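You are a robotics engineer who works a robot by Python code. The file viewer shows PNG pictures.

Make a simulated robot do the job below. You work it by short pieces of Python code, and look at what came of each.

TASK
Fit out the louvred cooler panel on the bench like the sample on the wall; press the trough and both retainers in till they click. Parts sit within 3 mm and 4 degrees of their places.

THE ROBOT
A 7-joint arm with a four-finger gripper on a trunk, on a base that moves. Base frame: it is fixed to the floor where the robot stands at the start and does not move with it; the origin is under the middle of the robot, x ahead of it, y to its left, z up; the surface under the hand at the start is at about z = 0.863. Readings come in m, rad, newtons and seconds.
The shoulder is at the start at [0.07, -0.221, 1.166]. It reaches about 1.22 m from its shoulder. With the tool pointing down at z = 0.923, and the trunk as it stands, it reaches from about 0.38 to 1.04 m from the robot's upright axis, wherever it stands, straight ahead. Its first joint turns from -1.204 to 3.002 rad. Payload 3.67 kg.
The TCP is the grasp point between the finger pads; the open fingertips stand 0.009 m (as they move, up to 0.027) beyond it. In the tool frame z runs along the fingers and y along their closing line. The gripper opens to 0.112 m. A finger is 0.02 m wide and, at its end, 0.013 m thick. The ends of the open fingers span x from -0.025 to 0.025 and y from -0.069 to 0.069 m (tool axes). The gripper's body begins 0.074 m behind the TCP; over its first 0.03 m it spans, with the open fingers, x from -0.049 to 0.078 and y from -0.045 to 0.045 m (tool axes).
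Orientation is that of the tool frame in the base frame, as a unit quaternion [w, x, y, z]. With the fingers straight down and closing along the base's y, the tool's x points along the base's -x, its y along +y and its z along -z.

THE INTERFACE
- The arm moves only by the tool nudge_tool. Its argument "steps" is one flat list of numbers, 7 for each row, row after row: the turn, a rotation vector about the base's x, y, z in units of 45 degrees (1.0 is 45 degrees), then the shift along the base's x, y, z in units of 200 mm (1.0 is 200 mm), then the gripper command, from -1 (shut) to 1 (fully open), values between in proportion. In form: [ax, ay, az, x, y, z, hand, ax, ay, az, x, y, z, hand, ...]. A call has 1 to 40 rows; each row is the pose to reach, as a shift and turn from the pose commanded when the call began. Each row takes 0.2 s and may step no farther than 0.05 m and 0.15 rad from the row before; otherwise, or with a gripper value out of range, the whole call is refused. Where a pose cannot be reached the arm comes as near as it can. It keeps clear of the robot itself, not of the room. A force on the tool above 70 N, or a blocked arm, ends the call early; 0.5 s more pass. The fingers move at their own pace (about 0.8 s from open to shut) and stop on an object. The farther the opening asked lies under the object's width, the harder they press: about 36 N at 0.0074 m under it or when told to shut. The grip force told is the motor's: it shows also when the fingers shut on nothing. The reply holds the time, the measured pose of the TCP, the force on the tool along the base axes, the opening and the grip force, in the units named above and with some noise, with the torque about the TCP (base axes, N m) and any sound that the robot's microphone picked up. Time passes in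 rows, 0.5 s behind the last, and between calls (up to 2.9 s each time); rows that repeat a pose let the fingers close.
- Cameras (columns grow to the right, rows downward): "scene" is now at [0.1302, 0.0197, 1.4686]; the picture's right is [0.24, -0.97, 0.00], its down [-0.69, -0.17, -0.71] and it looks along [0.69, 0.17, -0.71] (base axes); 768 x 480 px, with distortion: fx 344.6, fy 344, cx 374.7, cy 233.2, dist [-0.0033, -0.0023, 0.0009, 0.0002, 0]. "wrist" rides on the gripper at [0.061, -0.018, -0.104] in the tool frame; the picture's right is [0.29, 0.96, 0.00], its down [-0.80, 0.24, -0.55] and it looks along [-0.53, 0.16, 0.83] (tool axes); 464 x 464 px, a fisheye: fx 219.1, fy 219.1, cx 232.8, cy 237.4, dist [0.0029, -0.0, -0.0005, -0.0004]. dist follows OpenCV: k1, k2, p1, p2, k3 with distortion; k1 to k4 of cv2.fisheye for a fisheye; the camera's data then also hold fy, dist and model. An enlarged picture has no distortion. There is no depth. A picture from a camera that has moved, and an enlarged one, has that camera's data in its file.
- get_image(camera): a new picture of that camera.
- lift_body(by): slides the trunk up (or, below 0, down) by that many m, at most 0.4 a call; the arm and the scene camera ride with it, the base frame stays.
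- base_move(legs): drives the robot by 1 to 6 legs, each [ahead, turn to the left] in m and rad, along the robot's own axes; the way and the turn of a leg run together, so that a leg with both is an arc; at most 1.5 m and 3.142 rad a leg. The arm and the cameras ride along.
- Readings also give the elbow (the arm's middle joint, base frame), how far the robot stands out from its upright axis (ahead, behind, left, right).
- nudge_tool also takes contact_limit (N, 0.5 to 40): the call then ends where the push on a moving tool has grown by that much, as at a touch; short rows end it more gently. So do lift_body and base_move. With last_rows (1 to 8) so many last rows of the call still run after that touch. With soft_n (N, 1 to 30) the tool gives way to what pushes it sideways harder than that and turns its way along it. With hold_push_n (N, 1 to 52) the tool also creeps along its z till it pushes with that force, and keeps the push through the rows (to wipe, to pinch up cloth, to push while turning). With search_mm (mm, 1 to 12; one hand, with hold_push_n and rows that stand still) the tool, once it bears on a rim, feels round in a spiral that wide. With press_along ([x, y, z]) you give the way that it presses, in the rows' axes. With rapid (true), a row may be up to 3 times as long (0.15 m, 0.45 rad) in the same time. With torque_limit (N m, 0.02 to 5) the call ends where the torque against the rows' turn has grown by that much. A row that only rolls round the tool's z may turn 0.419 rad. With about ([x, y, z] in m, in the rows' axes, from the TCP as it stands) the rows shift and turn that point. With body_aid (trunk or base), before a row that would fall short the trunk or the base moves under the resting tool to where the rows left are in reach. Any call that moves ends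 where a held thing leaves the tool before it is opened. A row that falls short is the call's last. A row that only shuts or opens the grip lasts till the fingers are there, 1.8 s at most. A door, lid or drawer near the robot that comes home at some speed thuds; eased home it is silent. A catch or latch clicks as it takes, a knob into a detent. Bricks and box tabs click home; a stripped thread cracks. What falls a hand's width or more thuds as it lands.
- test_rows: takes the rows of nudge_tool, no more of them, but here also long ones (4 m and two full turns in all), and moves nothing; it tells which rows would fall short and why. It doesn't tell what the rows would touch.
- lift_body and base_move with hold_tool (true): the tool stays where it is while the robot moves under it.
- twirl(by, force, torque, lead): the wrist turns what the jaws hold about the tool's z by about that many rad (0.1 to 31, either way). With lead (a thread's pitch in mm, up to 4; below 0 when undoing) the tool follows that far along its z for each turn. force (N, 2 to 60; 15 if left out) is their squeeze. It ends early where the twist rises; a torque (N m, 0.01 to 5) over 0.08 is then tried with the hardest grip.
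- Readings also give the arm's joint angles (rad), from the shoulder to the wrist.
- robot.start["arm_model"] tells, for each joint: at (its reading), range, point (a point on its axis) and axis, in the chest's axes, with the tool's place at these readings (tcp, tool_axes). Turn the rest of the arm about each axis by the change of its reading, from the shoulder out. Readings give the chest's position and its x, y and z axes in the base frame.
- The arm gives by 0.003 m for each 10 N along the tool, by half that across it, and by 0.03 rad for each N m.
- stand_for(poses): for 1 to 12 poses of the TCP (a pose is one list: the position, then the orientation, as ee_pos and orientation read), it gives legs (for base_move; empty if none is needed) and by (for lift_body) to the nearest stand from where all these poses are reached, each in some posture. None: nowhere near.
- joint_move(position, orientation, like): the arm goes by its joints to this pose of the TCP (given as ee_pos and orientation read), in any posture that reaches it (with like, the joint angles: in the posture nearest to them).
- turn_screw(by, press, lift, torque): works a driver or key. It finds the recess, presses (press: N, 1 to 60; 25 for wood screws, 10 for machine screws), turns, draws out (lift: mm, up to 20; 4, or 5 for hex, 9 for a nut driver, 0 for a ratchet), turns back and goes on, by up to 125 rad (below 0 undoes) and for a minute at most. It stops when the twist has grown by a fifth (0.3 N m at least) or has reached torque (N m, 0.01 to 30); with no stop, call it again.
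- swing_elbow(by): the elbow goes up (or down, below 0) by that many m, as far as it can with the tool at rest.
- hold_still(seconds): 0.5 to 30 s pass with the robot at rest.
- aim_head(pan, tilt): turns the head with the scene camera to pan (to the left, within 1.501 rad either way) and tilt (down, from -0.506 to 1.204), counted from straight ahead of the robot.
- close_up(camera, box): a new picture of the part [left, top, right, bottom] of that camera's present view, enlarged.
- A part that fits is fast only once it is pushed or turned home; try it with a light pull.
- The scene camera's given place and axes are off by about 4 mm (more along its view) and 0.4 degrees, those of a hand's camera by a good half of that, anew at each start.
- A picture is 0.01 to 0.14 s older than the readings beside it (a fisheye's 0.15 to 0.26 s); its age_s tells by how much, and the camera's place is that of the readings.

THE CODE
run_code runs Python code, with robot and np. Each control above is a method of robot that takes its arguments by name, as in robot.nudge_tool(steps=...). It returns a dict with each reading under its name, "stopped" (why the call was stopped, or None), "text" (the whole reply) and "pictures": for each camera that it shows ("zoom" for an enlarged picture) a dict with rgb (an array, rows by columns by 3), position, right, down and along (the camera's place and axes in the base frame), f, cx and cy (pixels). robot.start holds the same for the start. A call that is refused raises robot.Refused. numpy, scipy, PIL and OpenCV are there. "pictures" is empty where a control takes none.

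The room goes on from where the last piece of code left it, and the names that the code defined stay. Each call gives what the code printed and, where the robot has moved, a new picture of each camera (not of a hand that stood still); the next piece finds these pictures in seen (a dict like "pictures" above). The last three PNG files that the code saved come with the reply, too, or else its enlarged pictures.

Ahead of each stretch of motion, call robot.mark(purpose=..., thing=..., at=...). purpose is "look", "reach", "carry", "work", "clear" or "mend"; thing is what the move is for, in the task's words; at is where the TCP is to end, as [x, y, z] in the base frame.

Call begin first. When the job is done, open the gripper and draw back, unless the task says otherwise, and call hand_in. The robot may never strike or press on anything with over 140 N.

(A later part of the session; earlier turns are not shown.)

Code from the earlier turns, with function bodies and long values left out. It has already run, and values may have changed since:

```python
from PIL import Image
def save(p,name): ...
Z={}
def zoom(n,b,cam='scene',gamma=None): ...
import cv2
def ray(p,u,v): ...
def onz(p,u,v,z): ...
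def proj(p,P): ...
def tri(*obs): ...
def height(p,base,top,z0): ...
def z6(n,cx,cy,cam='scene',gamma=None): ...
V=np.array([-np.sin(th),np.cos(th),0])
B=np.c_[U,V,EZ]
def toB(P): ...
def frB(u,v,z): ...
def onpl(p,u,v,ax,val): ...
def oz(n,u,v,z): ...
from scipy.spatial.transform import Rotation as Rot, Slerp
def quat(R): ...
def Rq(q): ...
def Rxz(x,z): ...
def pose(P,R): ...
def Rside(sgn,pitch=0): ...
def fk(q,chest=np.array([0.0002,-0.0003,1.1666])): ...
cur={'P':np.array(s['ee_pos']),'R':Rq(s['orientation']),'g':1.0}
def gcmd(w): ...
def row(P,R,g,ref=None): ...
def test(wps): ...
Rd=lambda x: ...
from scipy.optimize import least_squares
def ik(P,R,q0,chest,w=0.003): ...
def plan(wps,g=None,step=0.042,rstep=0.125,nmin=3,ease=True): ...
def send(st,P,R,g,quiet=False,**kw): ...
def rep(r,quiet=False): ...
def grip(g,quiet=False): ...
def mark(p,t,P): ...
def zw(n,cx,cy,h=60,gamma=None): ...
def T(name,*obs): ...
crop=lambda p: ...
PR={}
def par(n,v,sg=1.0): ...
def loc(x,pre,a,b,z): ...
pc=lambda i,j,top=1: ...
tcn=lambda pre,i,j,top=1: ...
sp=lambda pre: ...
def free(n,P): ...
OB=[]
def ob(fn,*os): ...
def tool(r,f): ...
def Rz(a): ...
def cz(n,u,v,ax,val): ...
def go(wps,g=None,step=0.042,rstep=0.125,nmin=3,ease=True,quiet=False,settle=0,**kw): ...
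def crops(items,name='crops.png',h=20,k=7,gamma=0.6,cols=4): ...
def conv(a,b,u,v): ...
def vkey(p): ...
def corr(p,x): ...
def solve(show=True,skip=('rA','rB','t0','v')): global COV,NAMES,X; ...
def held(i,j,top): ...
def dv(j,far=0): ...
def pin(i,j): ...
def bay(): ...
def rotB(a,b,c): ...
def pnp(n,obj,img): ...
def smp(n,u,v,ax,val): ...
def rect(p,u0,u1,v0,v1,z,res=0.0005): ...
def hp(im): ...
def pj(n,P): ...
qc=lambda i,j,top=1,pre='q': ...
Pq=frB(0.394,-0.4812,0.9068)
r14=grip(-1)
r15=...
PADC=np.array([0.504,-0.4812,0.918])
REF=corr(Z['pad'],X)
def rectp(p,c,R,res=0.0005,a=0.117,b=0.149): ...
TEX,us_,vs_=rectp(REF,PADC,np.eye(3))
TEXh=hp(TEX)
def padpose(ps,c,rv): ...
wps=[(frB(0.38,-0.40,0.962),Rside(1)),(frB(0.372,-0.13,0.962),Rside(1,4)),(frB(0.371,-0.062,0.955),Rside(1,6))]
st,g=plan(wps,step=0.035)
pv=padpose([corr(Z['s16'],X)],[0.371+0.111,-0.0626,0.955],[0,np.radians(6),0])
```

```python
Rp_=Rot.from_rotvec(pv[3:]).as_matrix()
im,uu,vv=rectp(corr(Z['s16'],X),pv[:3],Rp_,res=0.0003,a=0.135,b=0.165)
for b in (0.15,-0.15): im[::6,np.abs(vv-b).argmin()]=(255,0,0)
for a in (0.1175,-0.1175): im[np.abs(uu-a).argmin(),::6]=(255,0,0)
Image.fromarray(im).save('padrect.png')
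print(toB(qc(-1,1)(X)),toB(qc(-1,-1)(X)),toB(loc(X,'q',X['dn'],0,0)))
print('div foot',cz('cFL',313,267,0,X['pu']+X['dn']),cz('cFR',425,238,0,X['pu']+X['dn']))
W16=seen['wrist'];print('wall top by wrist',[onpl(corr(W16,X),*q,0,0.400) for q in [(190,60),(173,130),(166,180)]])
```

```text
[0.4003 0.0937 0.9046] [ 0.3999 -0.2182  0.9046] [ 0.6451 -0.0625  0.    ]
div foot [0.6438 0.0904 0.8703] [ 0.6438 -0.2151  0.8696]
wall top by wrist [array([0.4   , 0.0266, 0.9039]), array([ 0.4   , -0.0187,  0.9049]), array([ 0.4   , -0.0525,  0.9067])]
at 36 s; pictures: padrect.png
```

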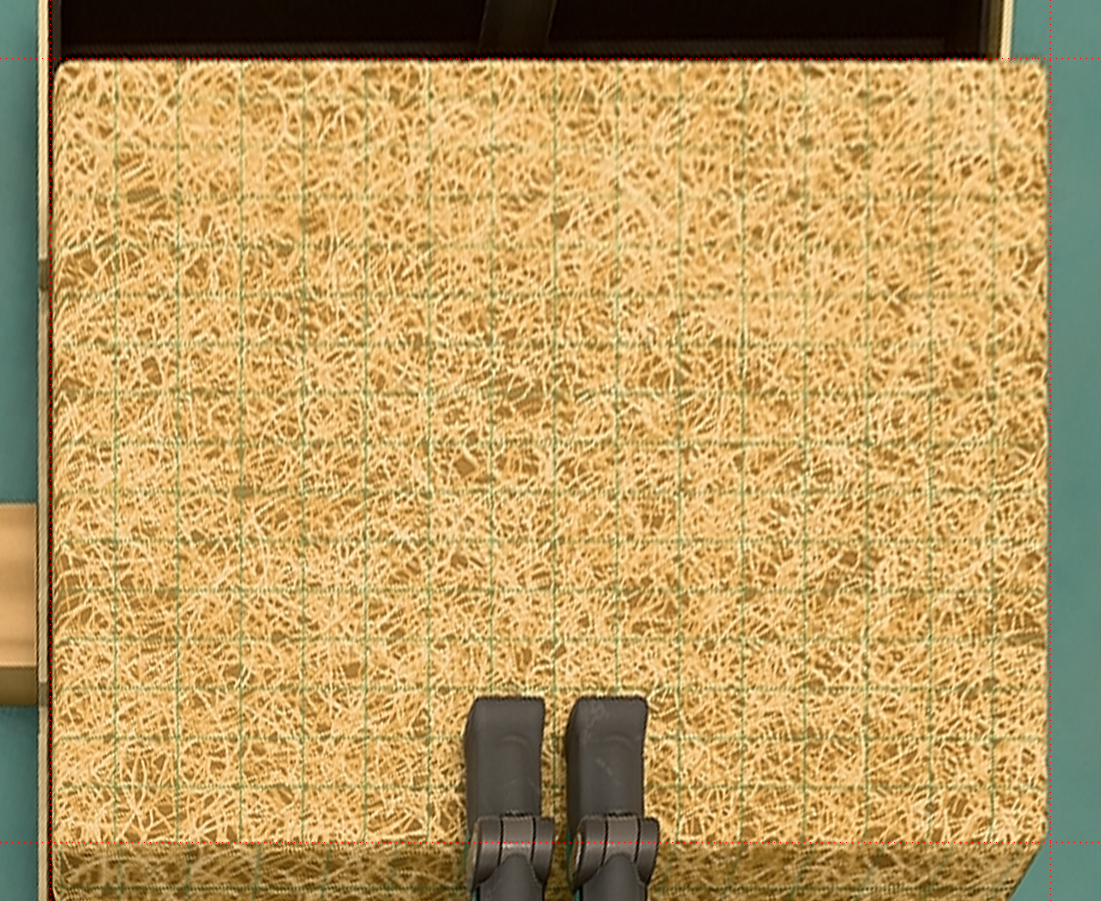

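```python
PADOFF=np.array([0.0022,-0.001,0])
Rl=rotB(-0.005,0,-0.002)@Rside(1,9.6)
r17=go([(frB(0.371,-0.0615,0.945),Rl),(frB(0.371,-0.0615,0.9225),Rl)],step=0.005,rstep=0.025,contact_limit=4)
zoom('s17',[212,165,400,305],gamma=0.7);zw('w17',215,190,100)
pv=padpose([corr(Z['s17'],X)],[0.371+0.111,-0.0612,0.917],[0,np.radians(10),0])
```

```text
time_s: 38.2
ee_pos: [0.3102, 0.2109, 0.9232]
orientation: [0.257, 0.302, 0.7, 0.594]
force: [0.5, -0.7, -1.1]
torque: [-0.06, 0.05, 0.0]
gripper_width: 0.0254
grasp_force: 36.1
joint angles: [0.777, 0.41, 1.749, 2.328, -0.271, 1.084, -0.494]
elbow: [0.1953, -0.3976, 0.8218]
joints allow a turn about the tool's z of: [2.443, -4.189]
trunk travel left (down, up): [-0.614, 0.226]
robot x, y, heading: [-0.2243, -0.0001, -0.004]
stands out: [0.573, 0.28, 0.3, 0.479]
chest position: [-0.2227, -0.0007, 1.1665]
chest axes: [[1.0, -0.0023, -0.0003], [0.0023, 1.0, 0.0003], [0.0003, -0.0003, 1.0]]
head pan, tilt: [0.241, 0.787]
  >> stopped None uvz [ 0.3701 -0.061   0.9232] cmd [ 0.371  -0.0615  0.9225] F [-0.1 -0.9 -1.1] T [-0.01  0.08  0.  ] rot err deg [ 0.23 -0.26 -0.17] w 0.0254 elbow [-0.133 -0.423  0.822]
s17 {'f': 1177.4, 'cx': 619.0, 'cy': 234.1}
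w17 {'f': 388.0, 'cx': 281.0, 'cy': 354.9}
pad top centre [ 0.4825 -0.062   0.9178] rot deg [-0.04 10.09 -0.43] n [213] rms 0.02
at 38 s; pictures: scene, wrist, s17.png, w17.png
```

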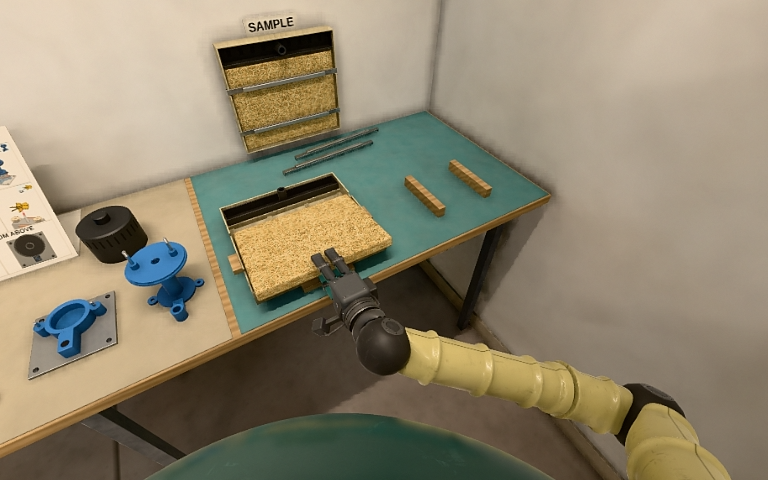

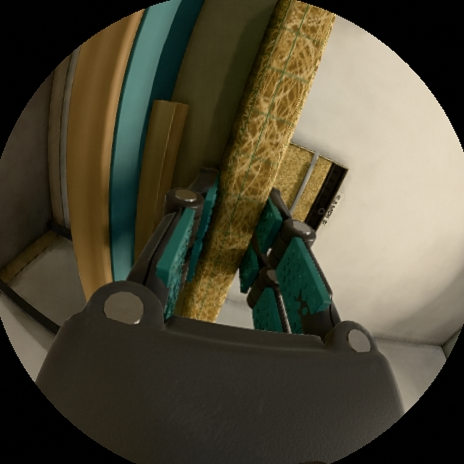

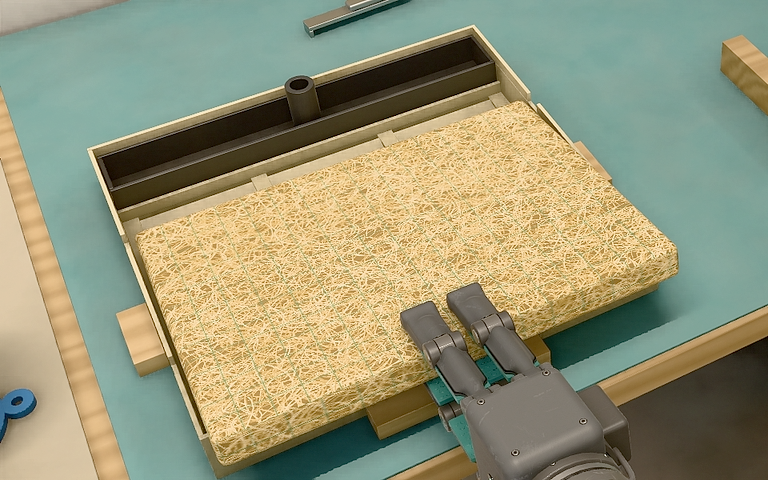

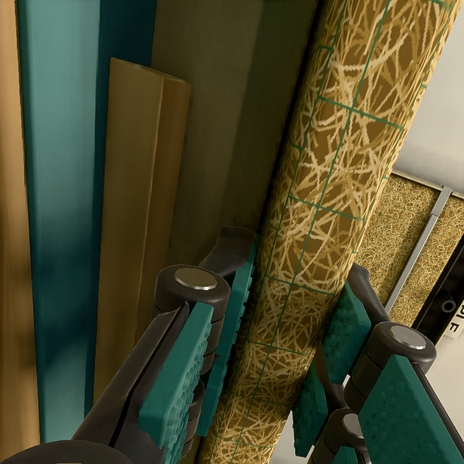

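```python
zt_=cur['R'][:,2];Pb=cur['P']-0.040*zt_
mark('clear','pad',Pb)
grip(gcmd(0.036),quiet=True)
r18=go([(Pb,cur['R'])],step=0.014)
zoom('s18',[212,165,400,305],gamma=0.7)
pv=padpose([corr(Z['s18'],X)],pv[:3],pv[3:])
```

```text
>> stopped None uvz [ 0.37   -0.0611  0.9232] cmd [ 0.371  -0.0615  0.9225] F [0.1 0.5 0.1] T [-0.    0.03 -0.01] rot err deg [ 0.29 -0.23 -0.26] w 0.0358 elbow [-0.133 -0.424  0.822]
time_s: 40.2
ee_pos: [0.2817, 0.1835, 0.9298]
orientation: [0.256, 0.303, 0.7, 0.594]
force: [-0.5, -0.4, 0.4]
torque: [-0.02, 0.02, -0.02]
gripper_width: 0.0358
grasp_force: 0.0
joint angles: [0.756, 0.457, 1.738, 2.412, -0.293, 1.117, -0.497]
elbow: [0.1813, -0.4209, 0.8188]
joints allow a turn about the tool's z of: [2.793, -4.189]
trunk travel left (down, up): [-0.614, 0.226]
robot x, y, heading: [-0.2242, -0.0001, -0.004]
stands out: [0.545, 0.28, 0.3, 0.502]
chest position: [-0.2237, 0.0006, 1.1672]
chest axes: [[1.0, -0.0022, -0.0002], [0.0022, 1.0, 0.0003], [0.0002, -0.0003, 1.0]]
head pan, tilt: [0.241, 0.787]
  >> stopped None uvz [ 0.3306 -0.0612  0.9298] cmd [ 0.3316 -0.0614  0.9292] F [-0.6  0.1  0.4] T [-0.    0.03 -0.02] rot err deg [ 0.38 -0.2  -0.19] w 0.0358 elbow [-0.159 -0.43   0.819]
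s18 {'f': 1177.4, 'cx': 619.0, 'cy': 234.1}
pad top centre [ 0.482  -0.0618  0.9171] rot deg [ 0.    9.89 -0.42] n [221] rms 0.02
at 40 s; pictures: scene, wrist, s18.png
```

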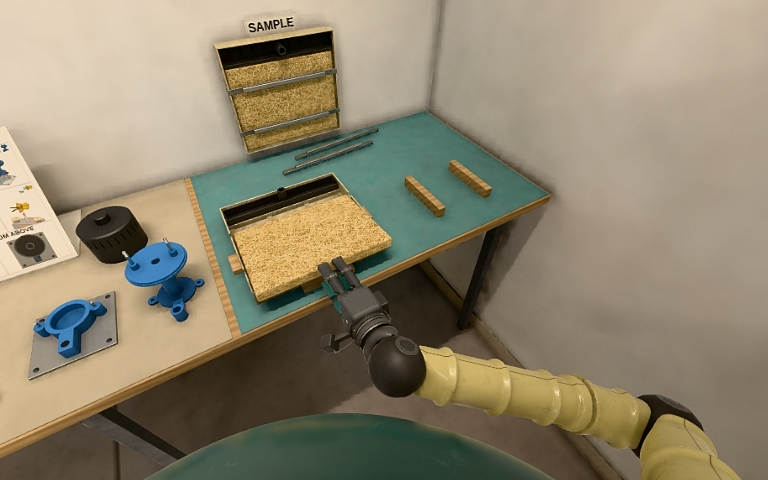

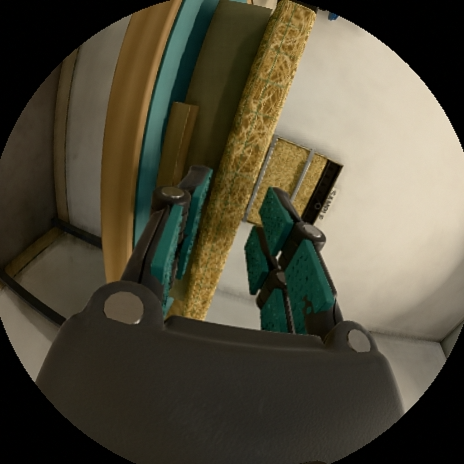

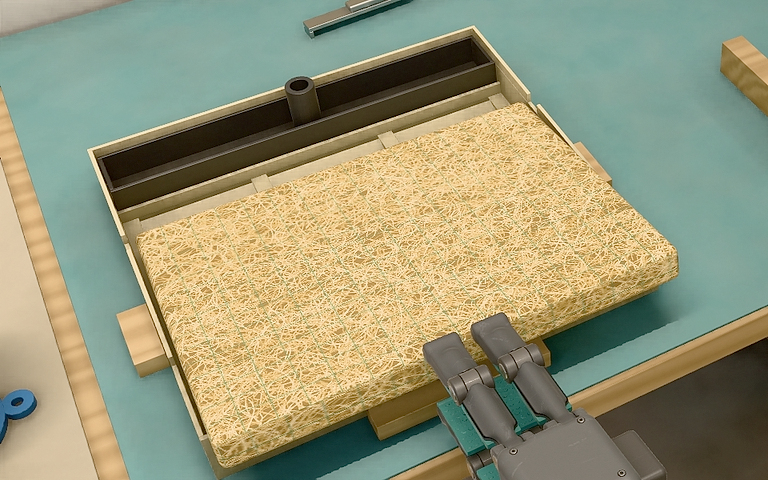

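```python
Rpush=rotB(-0.005,0,0.002)@Rside(1,9.6);Pe=frB(0.3855,-0.0628,0.9268)
mark('work','pad',Pe)
grip(gcmd(0.003),quiet=True)
r19=go([(Pe,Rpush)],step=0.005,contact_limit=8,ease=False)
zoom('s19',[212,165,400,305],gamma=0.7)
```

```text
>> stopped None uvz [ 0.3305 -0.0614  0.9296] cmd [ 0.3316 -0.0614  0.9292] F [0.2 0.2 0.3] T [0.02 0.01 0.  ] rot err deg [ 0.38 -0.2  -0.19] w 0.0028 elbow [-0.159 -0.43   0.819]
time_s: 43.5
ee_pos: [0.3223, 0.2195, 0.9274]
orientation: [0.255, 0.299, 0.701, 0.595]
force: [0.0, -0.1, 0.6]
torque: [0.02, 0.01, -0.01]
gripper_width: 0.0028
grasp_force: 0.1
joint angles: [0.796, 0.398, 1.759, 2.3, -0.244, 1.063, -0.496]
elbow: [0.2032, -0.3907, 0.8254]
joints allow a turn about the tool's z of: [2.443, -4.189]
trunk travel left (down, up): [-0.614, 0.226]
robot x, y, heading: [-0.2243, -0.0001, -0.004]
stands out: [0.583, 0.28, 0.3, 0.472]
chest position: [-0.2234, 0.0007, 1.1653]
chest axes: [[1.0, -0.0023, -0.0001], [0.0023, 1.0, 0.0003], [0.0001, -0.0003, 1.0]]
head pan, tilt: [0.241, 0.787]
  >> stopped None uvz [ 0.3848 -0.0631  0.9274] cmd [ 0.3855 -0.0628  0.9268] F [-0.1 -0.1  0.6] T [ 0.02 -0.01 -0.01] rot err deg [ 0.19 -0.29  0.04] w 0.0028 elbow [-0.122 -0.423  0.825]
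s19 {'f': 1177.4, 'cx': 619.0, 'cy': 234.1}
at 43 s; pictures: scene, wrist, s19.png
```

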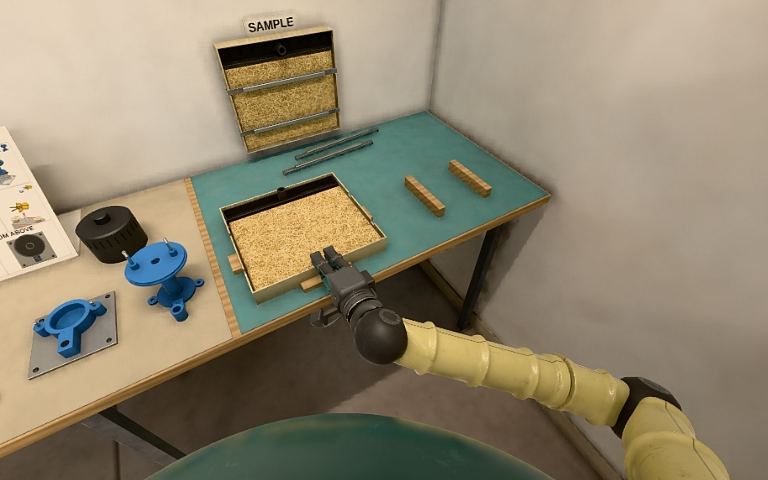

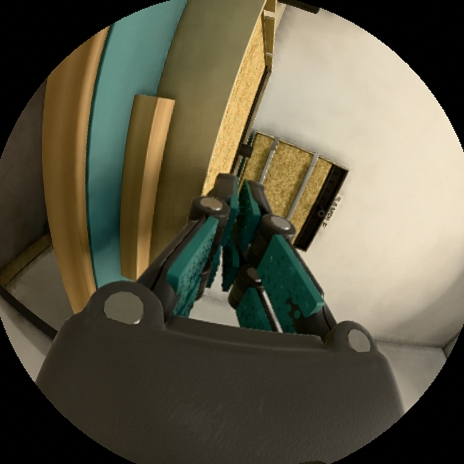

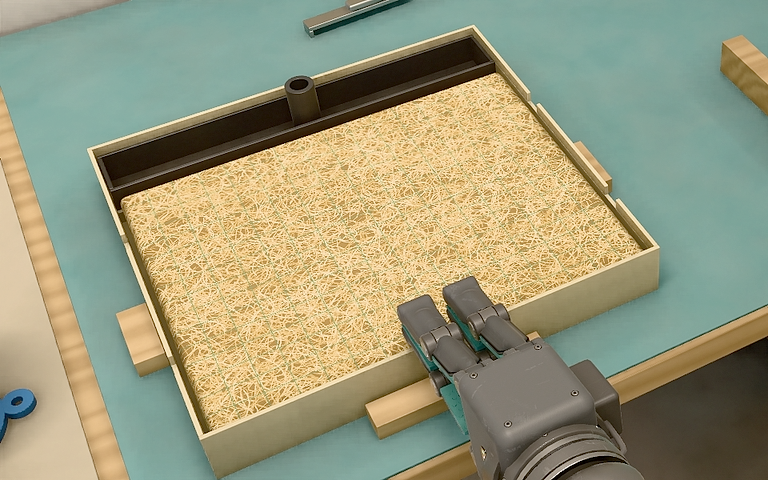

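```python
pv=padpose([corr(Z['s19'],X)],[0.521,-0.0615,0.896],[0,0,0])
print('pad centre rel panel',pv[:3]+PADOFF-[X['qu'],X['qv'],X['pz']],'bay centre rel',(-X['pD']/2+X['wt_']+X['dn'])/2)
zoom('smp3',[205,15,350,165]);z6('smpT',275,55);z6('smpB',292,128)
crops([('smp3',*conv('smpT','smp3',0,0)[1:])])
save(Z['smp3'],'smp3.png');save(Z['smpT'],'smpT.png');save(Z['smpB'],'smpB.png')
```

```text
pad top centre [ 0.5221 -0.0622  0.8966] rot deg [ 0.03  0.   -0.26] n [213] rms 0.02
pad centre rel panel [-0.0237 -0.0008 -0.008 ] bay centre rel -0.023988946169399637
smp3 {'f': 1092.3, 'cx': 693.3, 'cy': 696.7}
smpT {'f': 2041.5, 'cx': 977.2, 'cy': 1301.7}
smpB {'f': 2052.2, 'cx': 877.7, 'cy': 869.1}
at 43 s; pictures: smp3.png, smpT.png, smpB.png
```

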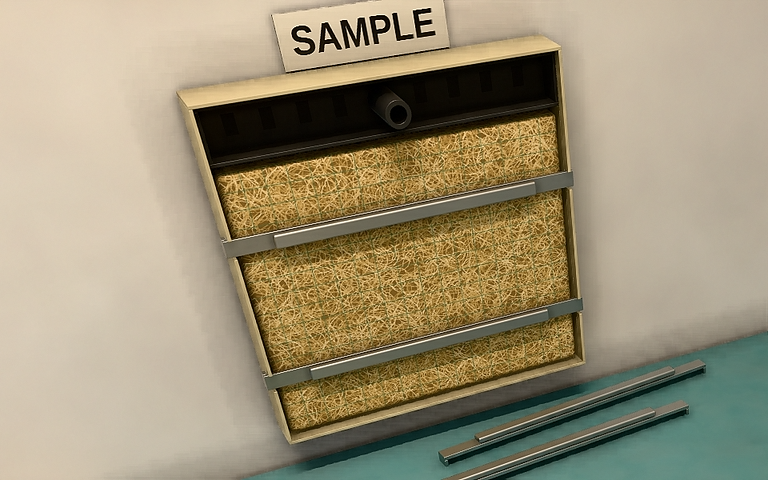

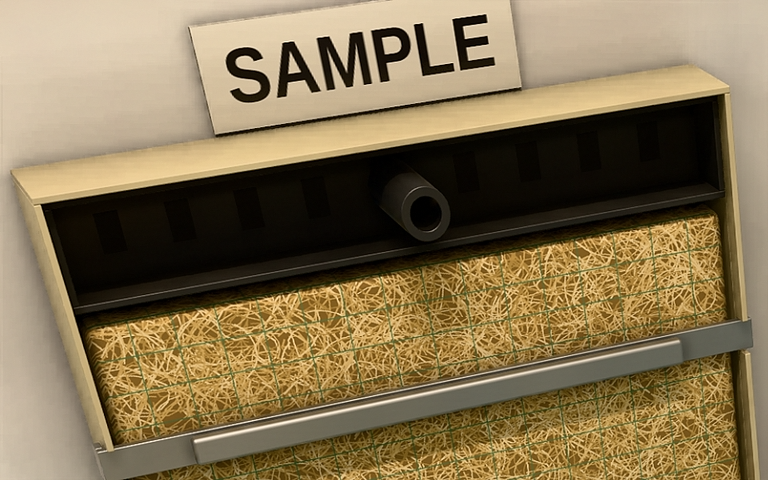

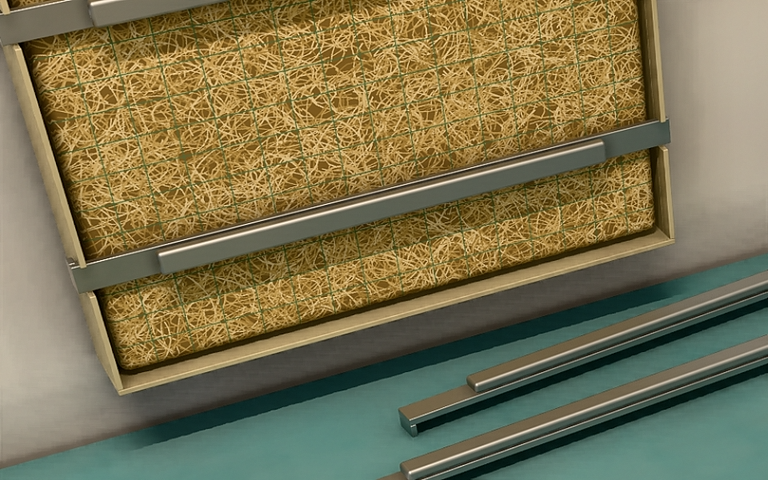

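```python
D,Wd=X['pD']/2,X['pW']/2
so=[('smpT',33,205,1,1),('smpT',731,88,1,-1),('smpB',675,242,-1,-1),('smpB',119,395,-1,1),('sample2',64,222,1,1),('sample2',654,109,1,-1),('sR',551,452,-1,-1),('sL',391,479,-1,1)]
so[0]=('smpT',31,200.5,1,1);so[4]=('sample2',63,218,1,1)
def f(v):
    R=Rot.from_rotvec(v[3:]).as_matrix()
    return np.concatenate([proj(corr(Z[n],X),B@(v[:3]+R@[i*D,j*Wd,0]))[0]-[a,b] for n,a,b,i,j in so])
rs=least_squares(f,[0.93,-0.19,1.05,0,-1.57,0]);print(rs.x,rs.fun.round(1));SP=rs.x;RS=Rot.from_rotvec(SP[3:]).as_matrix()
sv=padpose([corr(Z[n],X) for n in ('smpB','sL','sR','smpT')],SP[:3]+RS@[-0.026,0.001,-0.008],SP[3:])
print('sample pad centre rel panel',RS.T@(sv[:3]-SP[:3])+PADOFF)
z6('b3T',330,150)
it=[('ret',37,391),('ret',47,407),('ret',682,154),('ret',669,142),('ret',133,271),('ret',144,286),('ret',725,55),('ret',713,43),('b3T',98,367),('b3T',110,379),('b3T',642,188),('b3T',630,179),('b3T',170,279),('b3T',183,290),('b3T',674,111),('b3T',662,102)]
crops(it,gamma=0.8)
```

```text
[ 0.9078 -0.1926  1.0531 -0.0024 -1.579  -0.0014] [ 0.  -0.7 -0.4 -1.2 -0.3  0.6  0.2  0.3  0.3  1.2  0.3  0.8  0.1  0.1
 -0.1 -0.5]
pad top centre [ 0.9159 -0.1914  1.0268] rot deg [ -0.06 -90.17   0.01] n [122, 81, 104, 38] rms 0.2
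sample pad centre rel panel [-0.0242  0.0002 -0.0079]
b3T {'f': 2056.5, 'cx': 651.3, 'cy': 738.2}
at 43 s; pictures: b3T.png, crops.png
```

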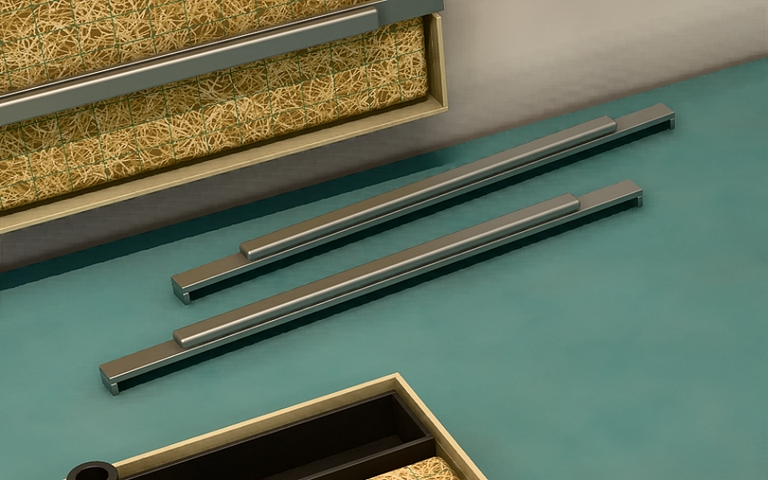

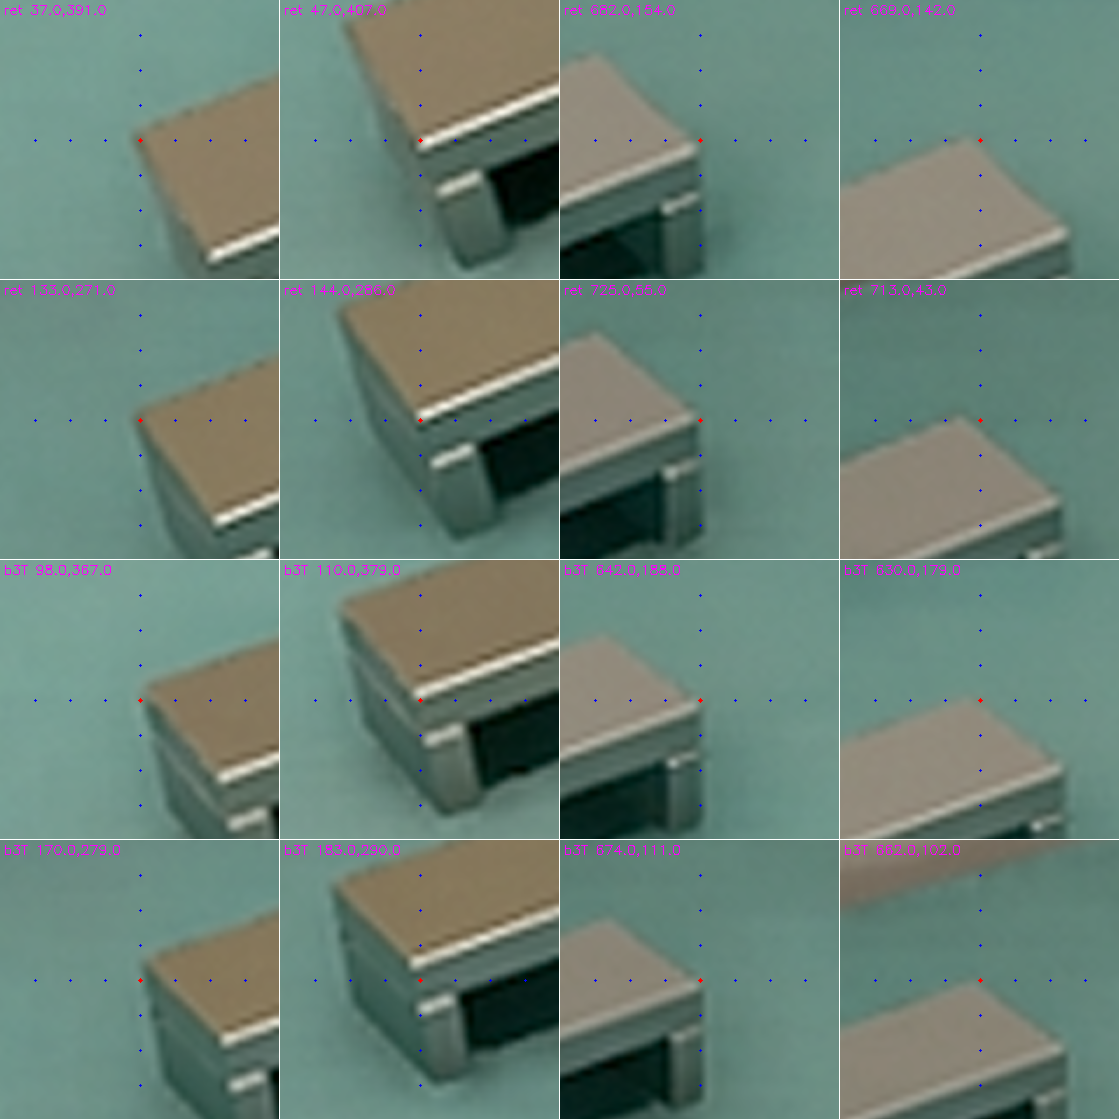

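```python
OB[:]=[o for o in OB if not (o[5] in('ret','b2T') or (o[5]=='w1c' and o[2] in (335,318,306)))]
for k in list(PR):
    if k.startswith(('rA','rB')): del PR[k]
for n,v in dict(Au=0.822,Av=-0.27,Aa=0.08,Bu=0.885,Bv=-0.33,Ba=0.1,rL=0.32,rW=0.014,rH=0.01).items(): par(n,v)
rc=lambda pre,i,j,top=1:(lambda x:loc(x,pre,i*x['rW']/2,j*x['rL']/2,x['zb']+top*x['rH']))
ob(rc('A',1,1),('ret',35.8,390),('b3T',98.3,365.2),('w1c',335,246));ob(rc('A',-1,1),('ret',46.7,407.8),('b3T',109,378.4),('w1c',318,241));ob(rc('A',-1,-1),('ret',681.8,154.8),('b3T',642,188.4));ob(rc('A',1,-1),('ret',667.3,141.3),('b3T',628.5,178.2))
ob(rc('B',1,1),('ret',132,270.2),('b3T',170.2,276.4),('w1c',306,364));ob(rc('B',-1,1),('ret',143.5,285.7),('b3T',181.6,287.7));ob(rc('B',-1,-1),('ret',724.5,54),('b3T',674.2,111.6));ob(rc('B',1,-1),('ret',710.2,42),('b3T',660.8,101.8))
ob(rc('A',-1,1,0),('ret',53.5,426),('b3T',113.7,396));ob(rc('B',-1,1,0),('ret',149,303.4),('b3T',185,305));ob(rc('B',-1,-1,0),('ret',724.8,71.5))
solve(skip=('v','t0','t1','h'))
def inloc(pre,n,u,v,ax,val):
    o,d=ray(corr(Z[n],X),u,v);R=Rz(X[pre+'a']);o=R.T@(toB(o)-[X[pre+'u'],X[pre+'v'],X['zb']]);d=R.T@toB(d);return o+d*(val-o[ax])/d[ax]
crops([('ret',130,357),('ret',602,173),('b3T',178,340),('b3T',574,202),('w1c',278,316),('w3c',440,275),('w3c',428,345),('w5a',95,428)],h=20,gamma=0.8)
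for d in (0.30,0.34,0.38):
    o=np.array([-d,0,0]);print('ahead',d)
    RA=Rz(X['Aa'])@Rd(V);RB=Rz(X['Ba'])@Rside(1,65)
    test([(frB(0.36,-0.07,0.97),Rside(1,15)),(frB(0.80,-0.27,0.99)+o,RA),(frB(0.822,-0.27,0.895)+o,RA),(frB(0.59,-0.063,0.98)+o,Rd(V)),(frB(0.59,-0.063,0.92)+o,Rd(V)),(frB(0.85,-0.33,0.96)+o,RB),(frB(0.875,-0.33,0.893)+o,RB),(frB(0.465,-0.063,0.96)+o,Rside(1,65)),(frB(0.465,-0.063,0.92)+o,Rside(1,65)),(frB(0.465,-0.063,0.92)+o,Rd(V))])
```

```text
st0=0.0034±0.0013, sr0=-0.0028±0.0011, st1=0.0040±0.0012, sr1=-0.0010±0.0013, st2=-0.0101±0.0016, sr2=0.0012±0.0012, wt0=0.0008±0.0006, wr0=0.0010±0.0023, wt1=-0.0034±0.0009, wr1=0.0009±0.0016, wt2=-0.0001±0.0008, wr2=0.0021±0.0017, pu=0.5468±0.0006, pv=-0.0619±0.0008, pa=-0.0005±0.0014, pD=0.2957±0.0005, pW=0.3117±0.0006, pz=0.9045±0.0008, zb=0.8630±0.0007, tL=0.3033±0.0006, tW=0.0434±0.0002, tH=0.0275±0.0002, sH=0.0491±0.0004, fx=0.0265±0.0010, fz=0.0232±0.0017, dn=0.0968±0.0006, dH=0.0172±0.0006, wt_=0.0029±0.0002, dt=0.0024±0.0003, qu=0.5480±0.0007, qv=-0.0619±0.0008, qa=-0.0013±0.0015, Au=0.8225±0.0009, Av=-0.2667±0.0009, Aa=0.0754±0.0022, Bu=0.8849±0.0010, Bv=-0.3265±0.0010, Ba=0.0989±0.0022, rL=0.3195±0.0007, rW=0.0135±0.0003, rH=0.0107±0.0003
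[('raw', 272, [2.2, 0.6]), ('w5c2', 190.8, [0.5, -1.5]), ('w5c2', 188.3, [-0.1, 1.8]), ('cFR', 369, [-1.6, -0.4])]
ahead 0.3
every row is in reach
ahead 0.34
every row is in reach
ahead 0.38
every row is in reach
at 43 s; pictures: scene, wrist, crops.png
```

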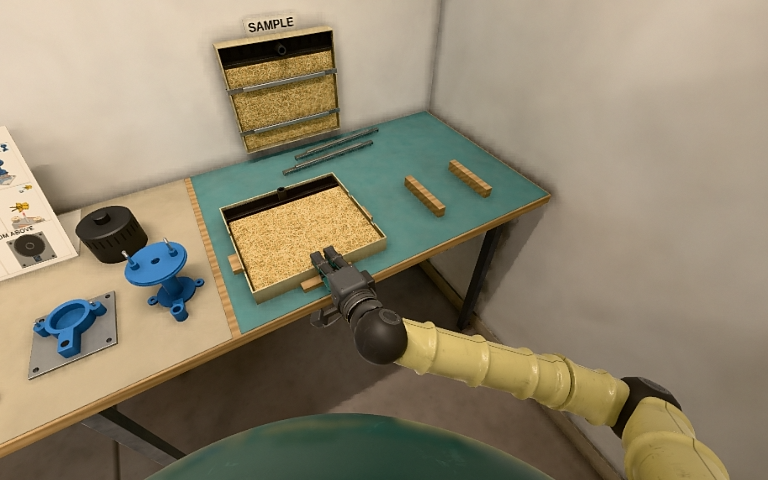

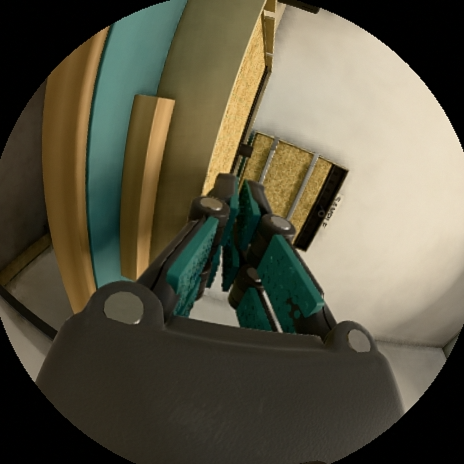

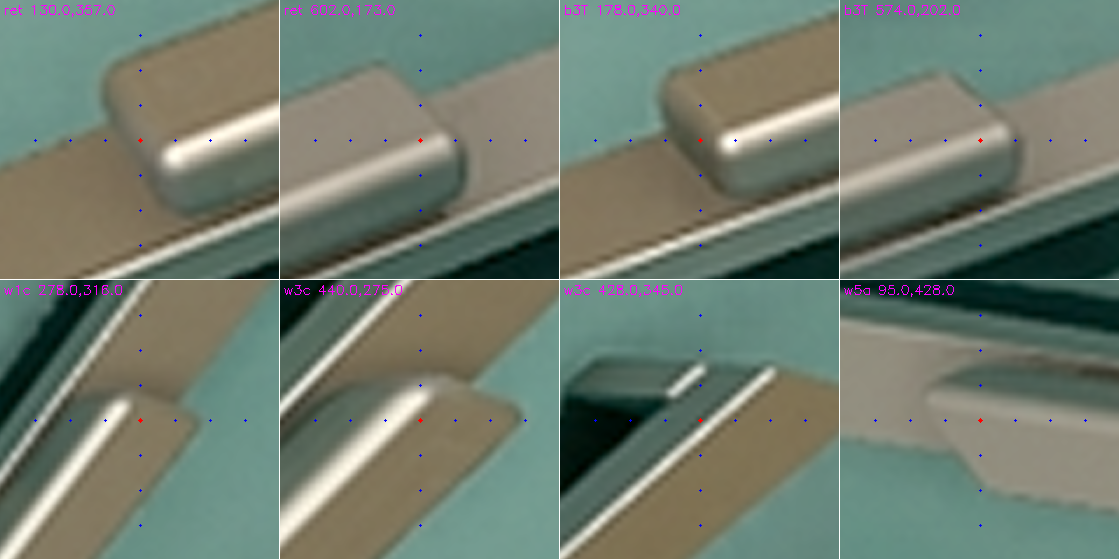

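```python
for h in (0.0145,0.0155,0.0165,0.0175):
    print(h,inloc('A','ret',142,356.7,2,h)[0].round(4),inloc('A','ret',135,343,2,h)[0].round(4),'|',inloc('A','b3T',190,338,2,h)[0].round(4),inloc('A','b3T',183,326.7,2,h)[0].round(4),'|',inloc('A','w3c',433,278.3,2,h)[0].round(4),inloc('A','w3c',445,284.3,2,h)[0].round(4))
print('lip top',inloc('A','ret',49,414.3,0,-X['rW']/2),inloc('A','ret',56,412,0,-X['rW']/2))
zt=X['pz']-X['zb']
for n,qs in [('cFL',[(280,335),(289,331),(286,373),(295,369)]),('cFR',[(469,267),(476,264),(488,294),(494,292)]),('cNL',[(276,141),(286,137),(285,190),(295,186)]),('cNR',[(436,147),(443,144),(459,182),(466,179)])]:
    print(n,[inloc('p',n,*q,2,zt)[:2] for q in qs])
crops([('cFL',285,338),('cFL',291,371),('cFR',474,270),('cFR',490,293),('cNL',283,143),('cNL',291,188),('cNR',440,151),('cNR',462,180)],gamma=1)
```

```text
0.0145 -0.003 0.0073 | -0.0029 0.0083 | -0.0026 0.0077
0.0155 -0.0041 0.0061 | -0.0043 0.0069 | -0.0041 0.0061
0.0165 -0.0053 0.0049 | -0.0058 0.0054 | -0.0056 0.0046
0.0175 -0.0065 0.0037 | -0.0072 0.004 | -0.0072 0.003
lip top [-0.0068  0.1598  0.007 ] [-0.0068  0.1568  0.0068]
cFL [array([0.0443, 0.1557]), array([0.0444, 0.1531]), array([0.0289, 0.1558]), array([0.029 , 0.1532])]
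cFR [array([ 0.0441, -0.153 ]), array([ 0.0442, -0.1558]), array([ 0.0287, -0.1538]), array([ 0.0285, -0.1561])]
cNL [array([-0.077,  0.156]), array([-0.0772,  0.1534]), array([-0.0928,  0.1558]), array([-0.093 ,  0.1533])]
cNR [array([-0.0771, -0.1532]), array([-0.0772, -0.1557]), array([-0.0931, -0.1537]), array([-0.0932, -0.1561])]
at 43 s; pictures: crops.png
```

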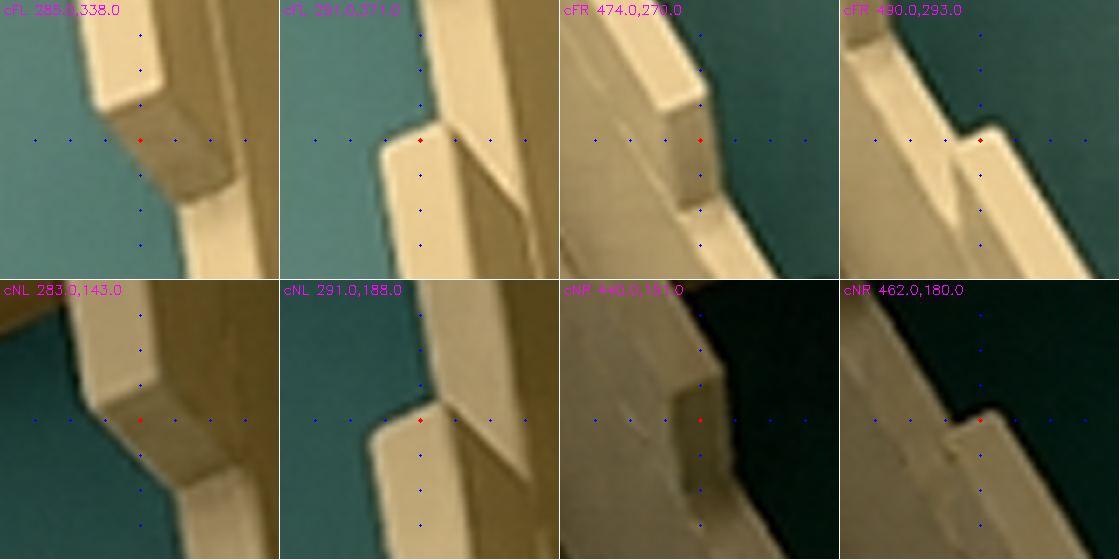

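```python
RA=Rz(X['Aa'])@Rd(V);PA=frB(X['Au'],X['Av'],0.8965)
wps=[(frB(0.385,-0.063,0.965),Rside(1,20)),(frB(0.53,-0.072,1.01),RA)]
st,g=plan(wps);print(len(st)//7,robot.test_rows(steps=st)['text'])
mark('reach','first retainer',PA)
r20=go(wps,g=gcmd(0.032))
```

```text
14 every row is in reach
time_s: 46.7
ee_pos: [0.4318, 0.3128, 1.0116]
orientation: [0.0, 0.362, 0.932, 0.0]
force: [0.6, -0.3, 0.2]
torque: [-0.02, 0.01, -0.04]
gripper_width: 0.032
grasp_force: 0.0
joint angles: [1.538, -0.058, 1.742, 1.454, 1.518, 1.738, -0.901]
elbow: [0.3638, -0.1602, 1.1566]
joints allow a turn about the tool's z of: [3.84, -2.094]
trunk travel left (down, up): [-0.614, 0.226]
robot x, y, heading: [-0.2243, -0.0001, -0.004]
stands out: [0.703, 0.28, 0.363, 0.3]
chest position: [-0.2233, 0.0009, 1.1656]
chest axes: [[1.0, -0.0024, -0.0002], [0.0024, 1.0, 0.0001], [0.0002, -0.0001, 1.0]]
head pan, tilt: [0.241, 0.787]
  >> stopped None uvz [ 0.5285 -0.071   1.0116] cmd [ 0.53  -0.072  1.01 ] F [ 0.2 -0.6  0.2] T [-0.01  0.02 -0.04] rot err deg [ 0.    0.   -0.34] w 0.032 elbow [ 0.153 -0.367  1.157]
at 47 s; pictures: scene, wrist
```

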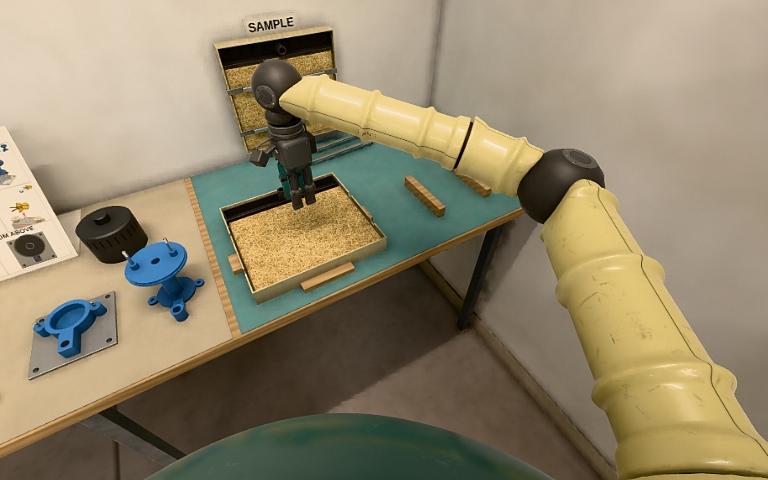

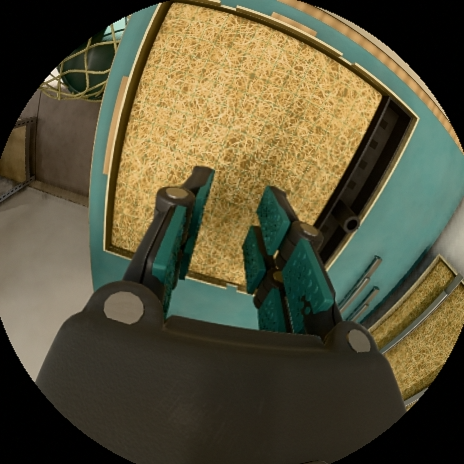

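```python
o=np.array([-0.27,0,0]);RB=Rz(X['Ba'])@Rside(1,70)
rt=test([(frB(0.822,-0.267,0.95)+o,RA),(PA+o,RA),(frB(0.585,-0.063,0.98)+o,Rd(V)),(frB(0.585,-0.063,0.92)+o,Rd(V)),(frB(0.85,-0.33,0.96)+o,RB),(frB(0.878,-0.33,0.893)+o,RB),(frB(0.465,-0.063,0.96)+o,Rside(1,70)),(frB(0.465,-0.063,0.92)+o,Rd(V))])
if 'every' in rt['text']:
    r21=robot.base_move(legs=[[0.27,0]]);print(r21['text'])
    dyaw=np.arctan2(r21['chest axes'][0][1],r21['chest axes'][0][0])-np.arctan2(r20['chest axes'][0][1],r20['chest axes'][0][0])
    cur['P']=np.array(r21['ee_pos']);cur['R']=Rz(dyaw)@cur['R'];rep(r21,True)
```

```text
every row is in reach
time_s: 49.1
ee_pos: [0.698, 0.3131, 1.0108]
orientation: [0.0, 0.36, 0.933, 0.001]
force: [-0.6, -0.3, 0.0]
torque: [-0.01, -0.01, 0.0]
gripper_width: 0.032
grasp_force: 0.1
joint angles: [1.536, -0.058, 1.744, 1.456, 1.515, 1.737, -0.899]
elbow: [0.6313, -0.1571, 1.1563]
trunk travel left (down, up): [-0.614, 0.226]
robot x, y, heading: [0.0408, -0.0004, -0.004]
stands out: [0.702, 0.28, 0.363, 0.3]
chest position: [0.0434, -0.001, 1.1665]
chest axes: [[1.0, -0.0023, 0.0002], [0.0023, 1.0, 0.0001], [-0.0002, -0.0001, 1.0]]
head pan, tilt: [0.241, 0.787]
  >> stopped None uvz [ 0.7215 -0.2542  1.0108] cmd [ 0.7215 -0.2542  1.0108] F [-0.6  0.2  0. ] T [-0.01 -0.    0.  ] rot err deg [ 0.05 -0.1  -0.09] w 0.032 elbow [ 0.349 -0.549  1.156]
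at 49 s; pictures: scene, wrist
```

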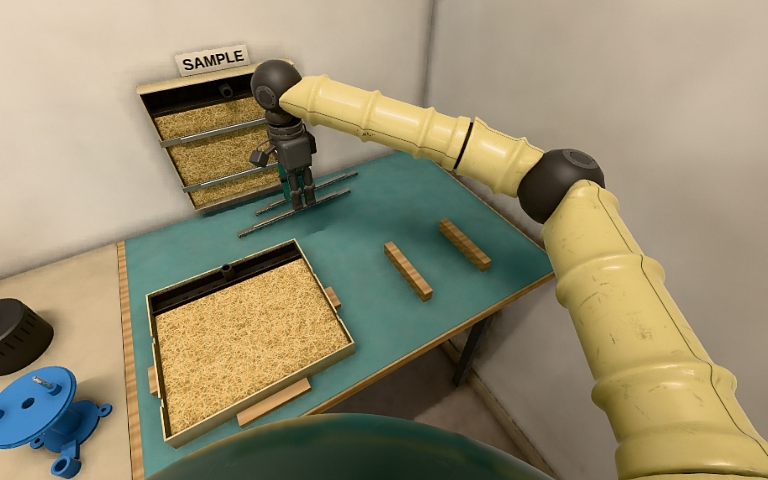

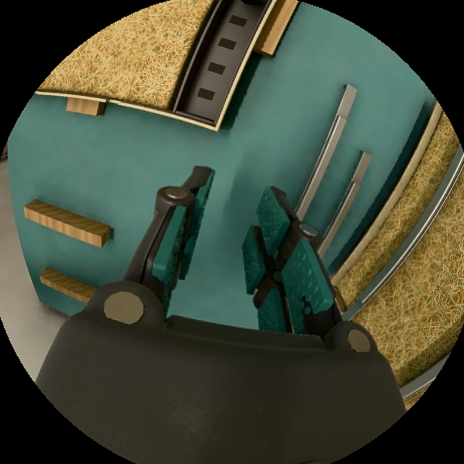

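```python
z6('fFL',165,318);z6('fFR',310,265);z6('fNR',335,330);z6('fNL',175,415)
mark('reach','first retainer',PA)
r22=go([(PA+frB(-0.012,0,0.06),RA),(PA+[0,0,0.025],RA)],step=0.03,settle=1)
zw('w22',232,200,110);z6('s22',300,200,gamma=0.7)
it=[pj('fFL',qc(1,1)(X)),pj('fFR',qc(1,-1)(X)),pj('fNR',qc(-1,-1)(X)),pj('fNL',qc(-1,1)(X))]+[pj('s22',rc('A',i,j)(X)) for i,j in [(1,1),(-1,1),(-1,-1),(1,-1)]]
crops(it,gamma=0.9)
```

```text
fFL {'f': 2052.5, 'cx': 1636.2, 'cy': -266.5}
fFR {'f': 2063.0, 'cx': 771.3, 'cy': 49.3}
fNR {'f': 2063.0, 'cx': 621.9, 'cy': -340.4}
fNL {'f': 2045.8, 'cx': 1573.9, 'cy': -843.6}
time_s: 51.6
ee_pos: [0.782, 0.3732, 0.9212]
orientation: [0.0, 0.36, 0.933, 0.001]
force: [0.6, -0.9, -0.8]
torque: [-0.02, -0.01, -0.01]
gripper_width: 0.032
grasp_force: 0.1
joint angles: [1.473, -0.215, 1.667, 1.084, 1.433, 1.625, -1.115]
elbow: [0.6108, -0.0751, 1.1225]
joints allow a turn about the tool's z of: [4.189, -1.745]
trunk travel left (down, up): [-0.614, 0.226]
robot x, y, heading: [0.0406, -0.0004, -0.004]
stands out: [0.789, 0.28, 0.424, 0.301]
chest position: [0.0436, -0.001, 1.1669]
chest axes: [[1.0, -0.0023, -0.0003], [0.0023, 1.0, 0.0], [0.0003, 0.0, 1.0]]
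head pan, tilt: [0.241, 0.787]
  >> stopped None uvz [ 0.8238 -0.2685  0.9212] cmd [ 0.8225 -0.2667  0.9215] F [-0.2 -1.1 -0.8] T [-0.02  0.01 -0.01] rot err deg [ 0.05 -0.1  -0.09] w 0.032 elbow [ 0.391 -0.475  1.122]
w22 {'f': 349.3, 'cx': 234.0, 'cy': 321.6}
s22 {'f': 2058.6, 'cx': 830.7, 'cy': 439.2}
at 52 s; pictures: scene, wrist, w22.png, s22.png, crops.png
```

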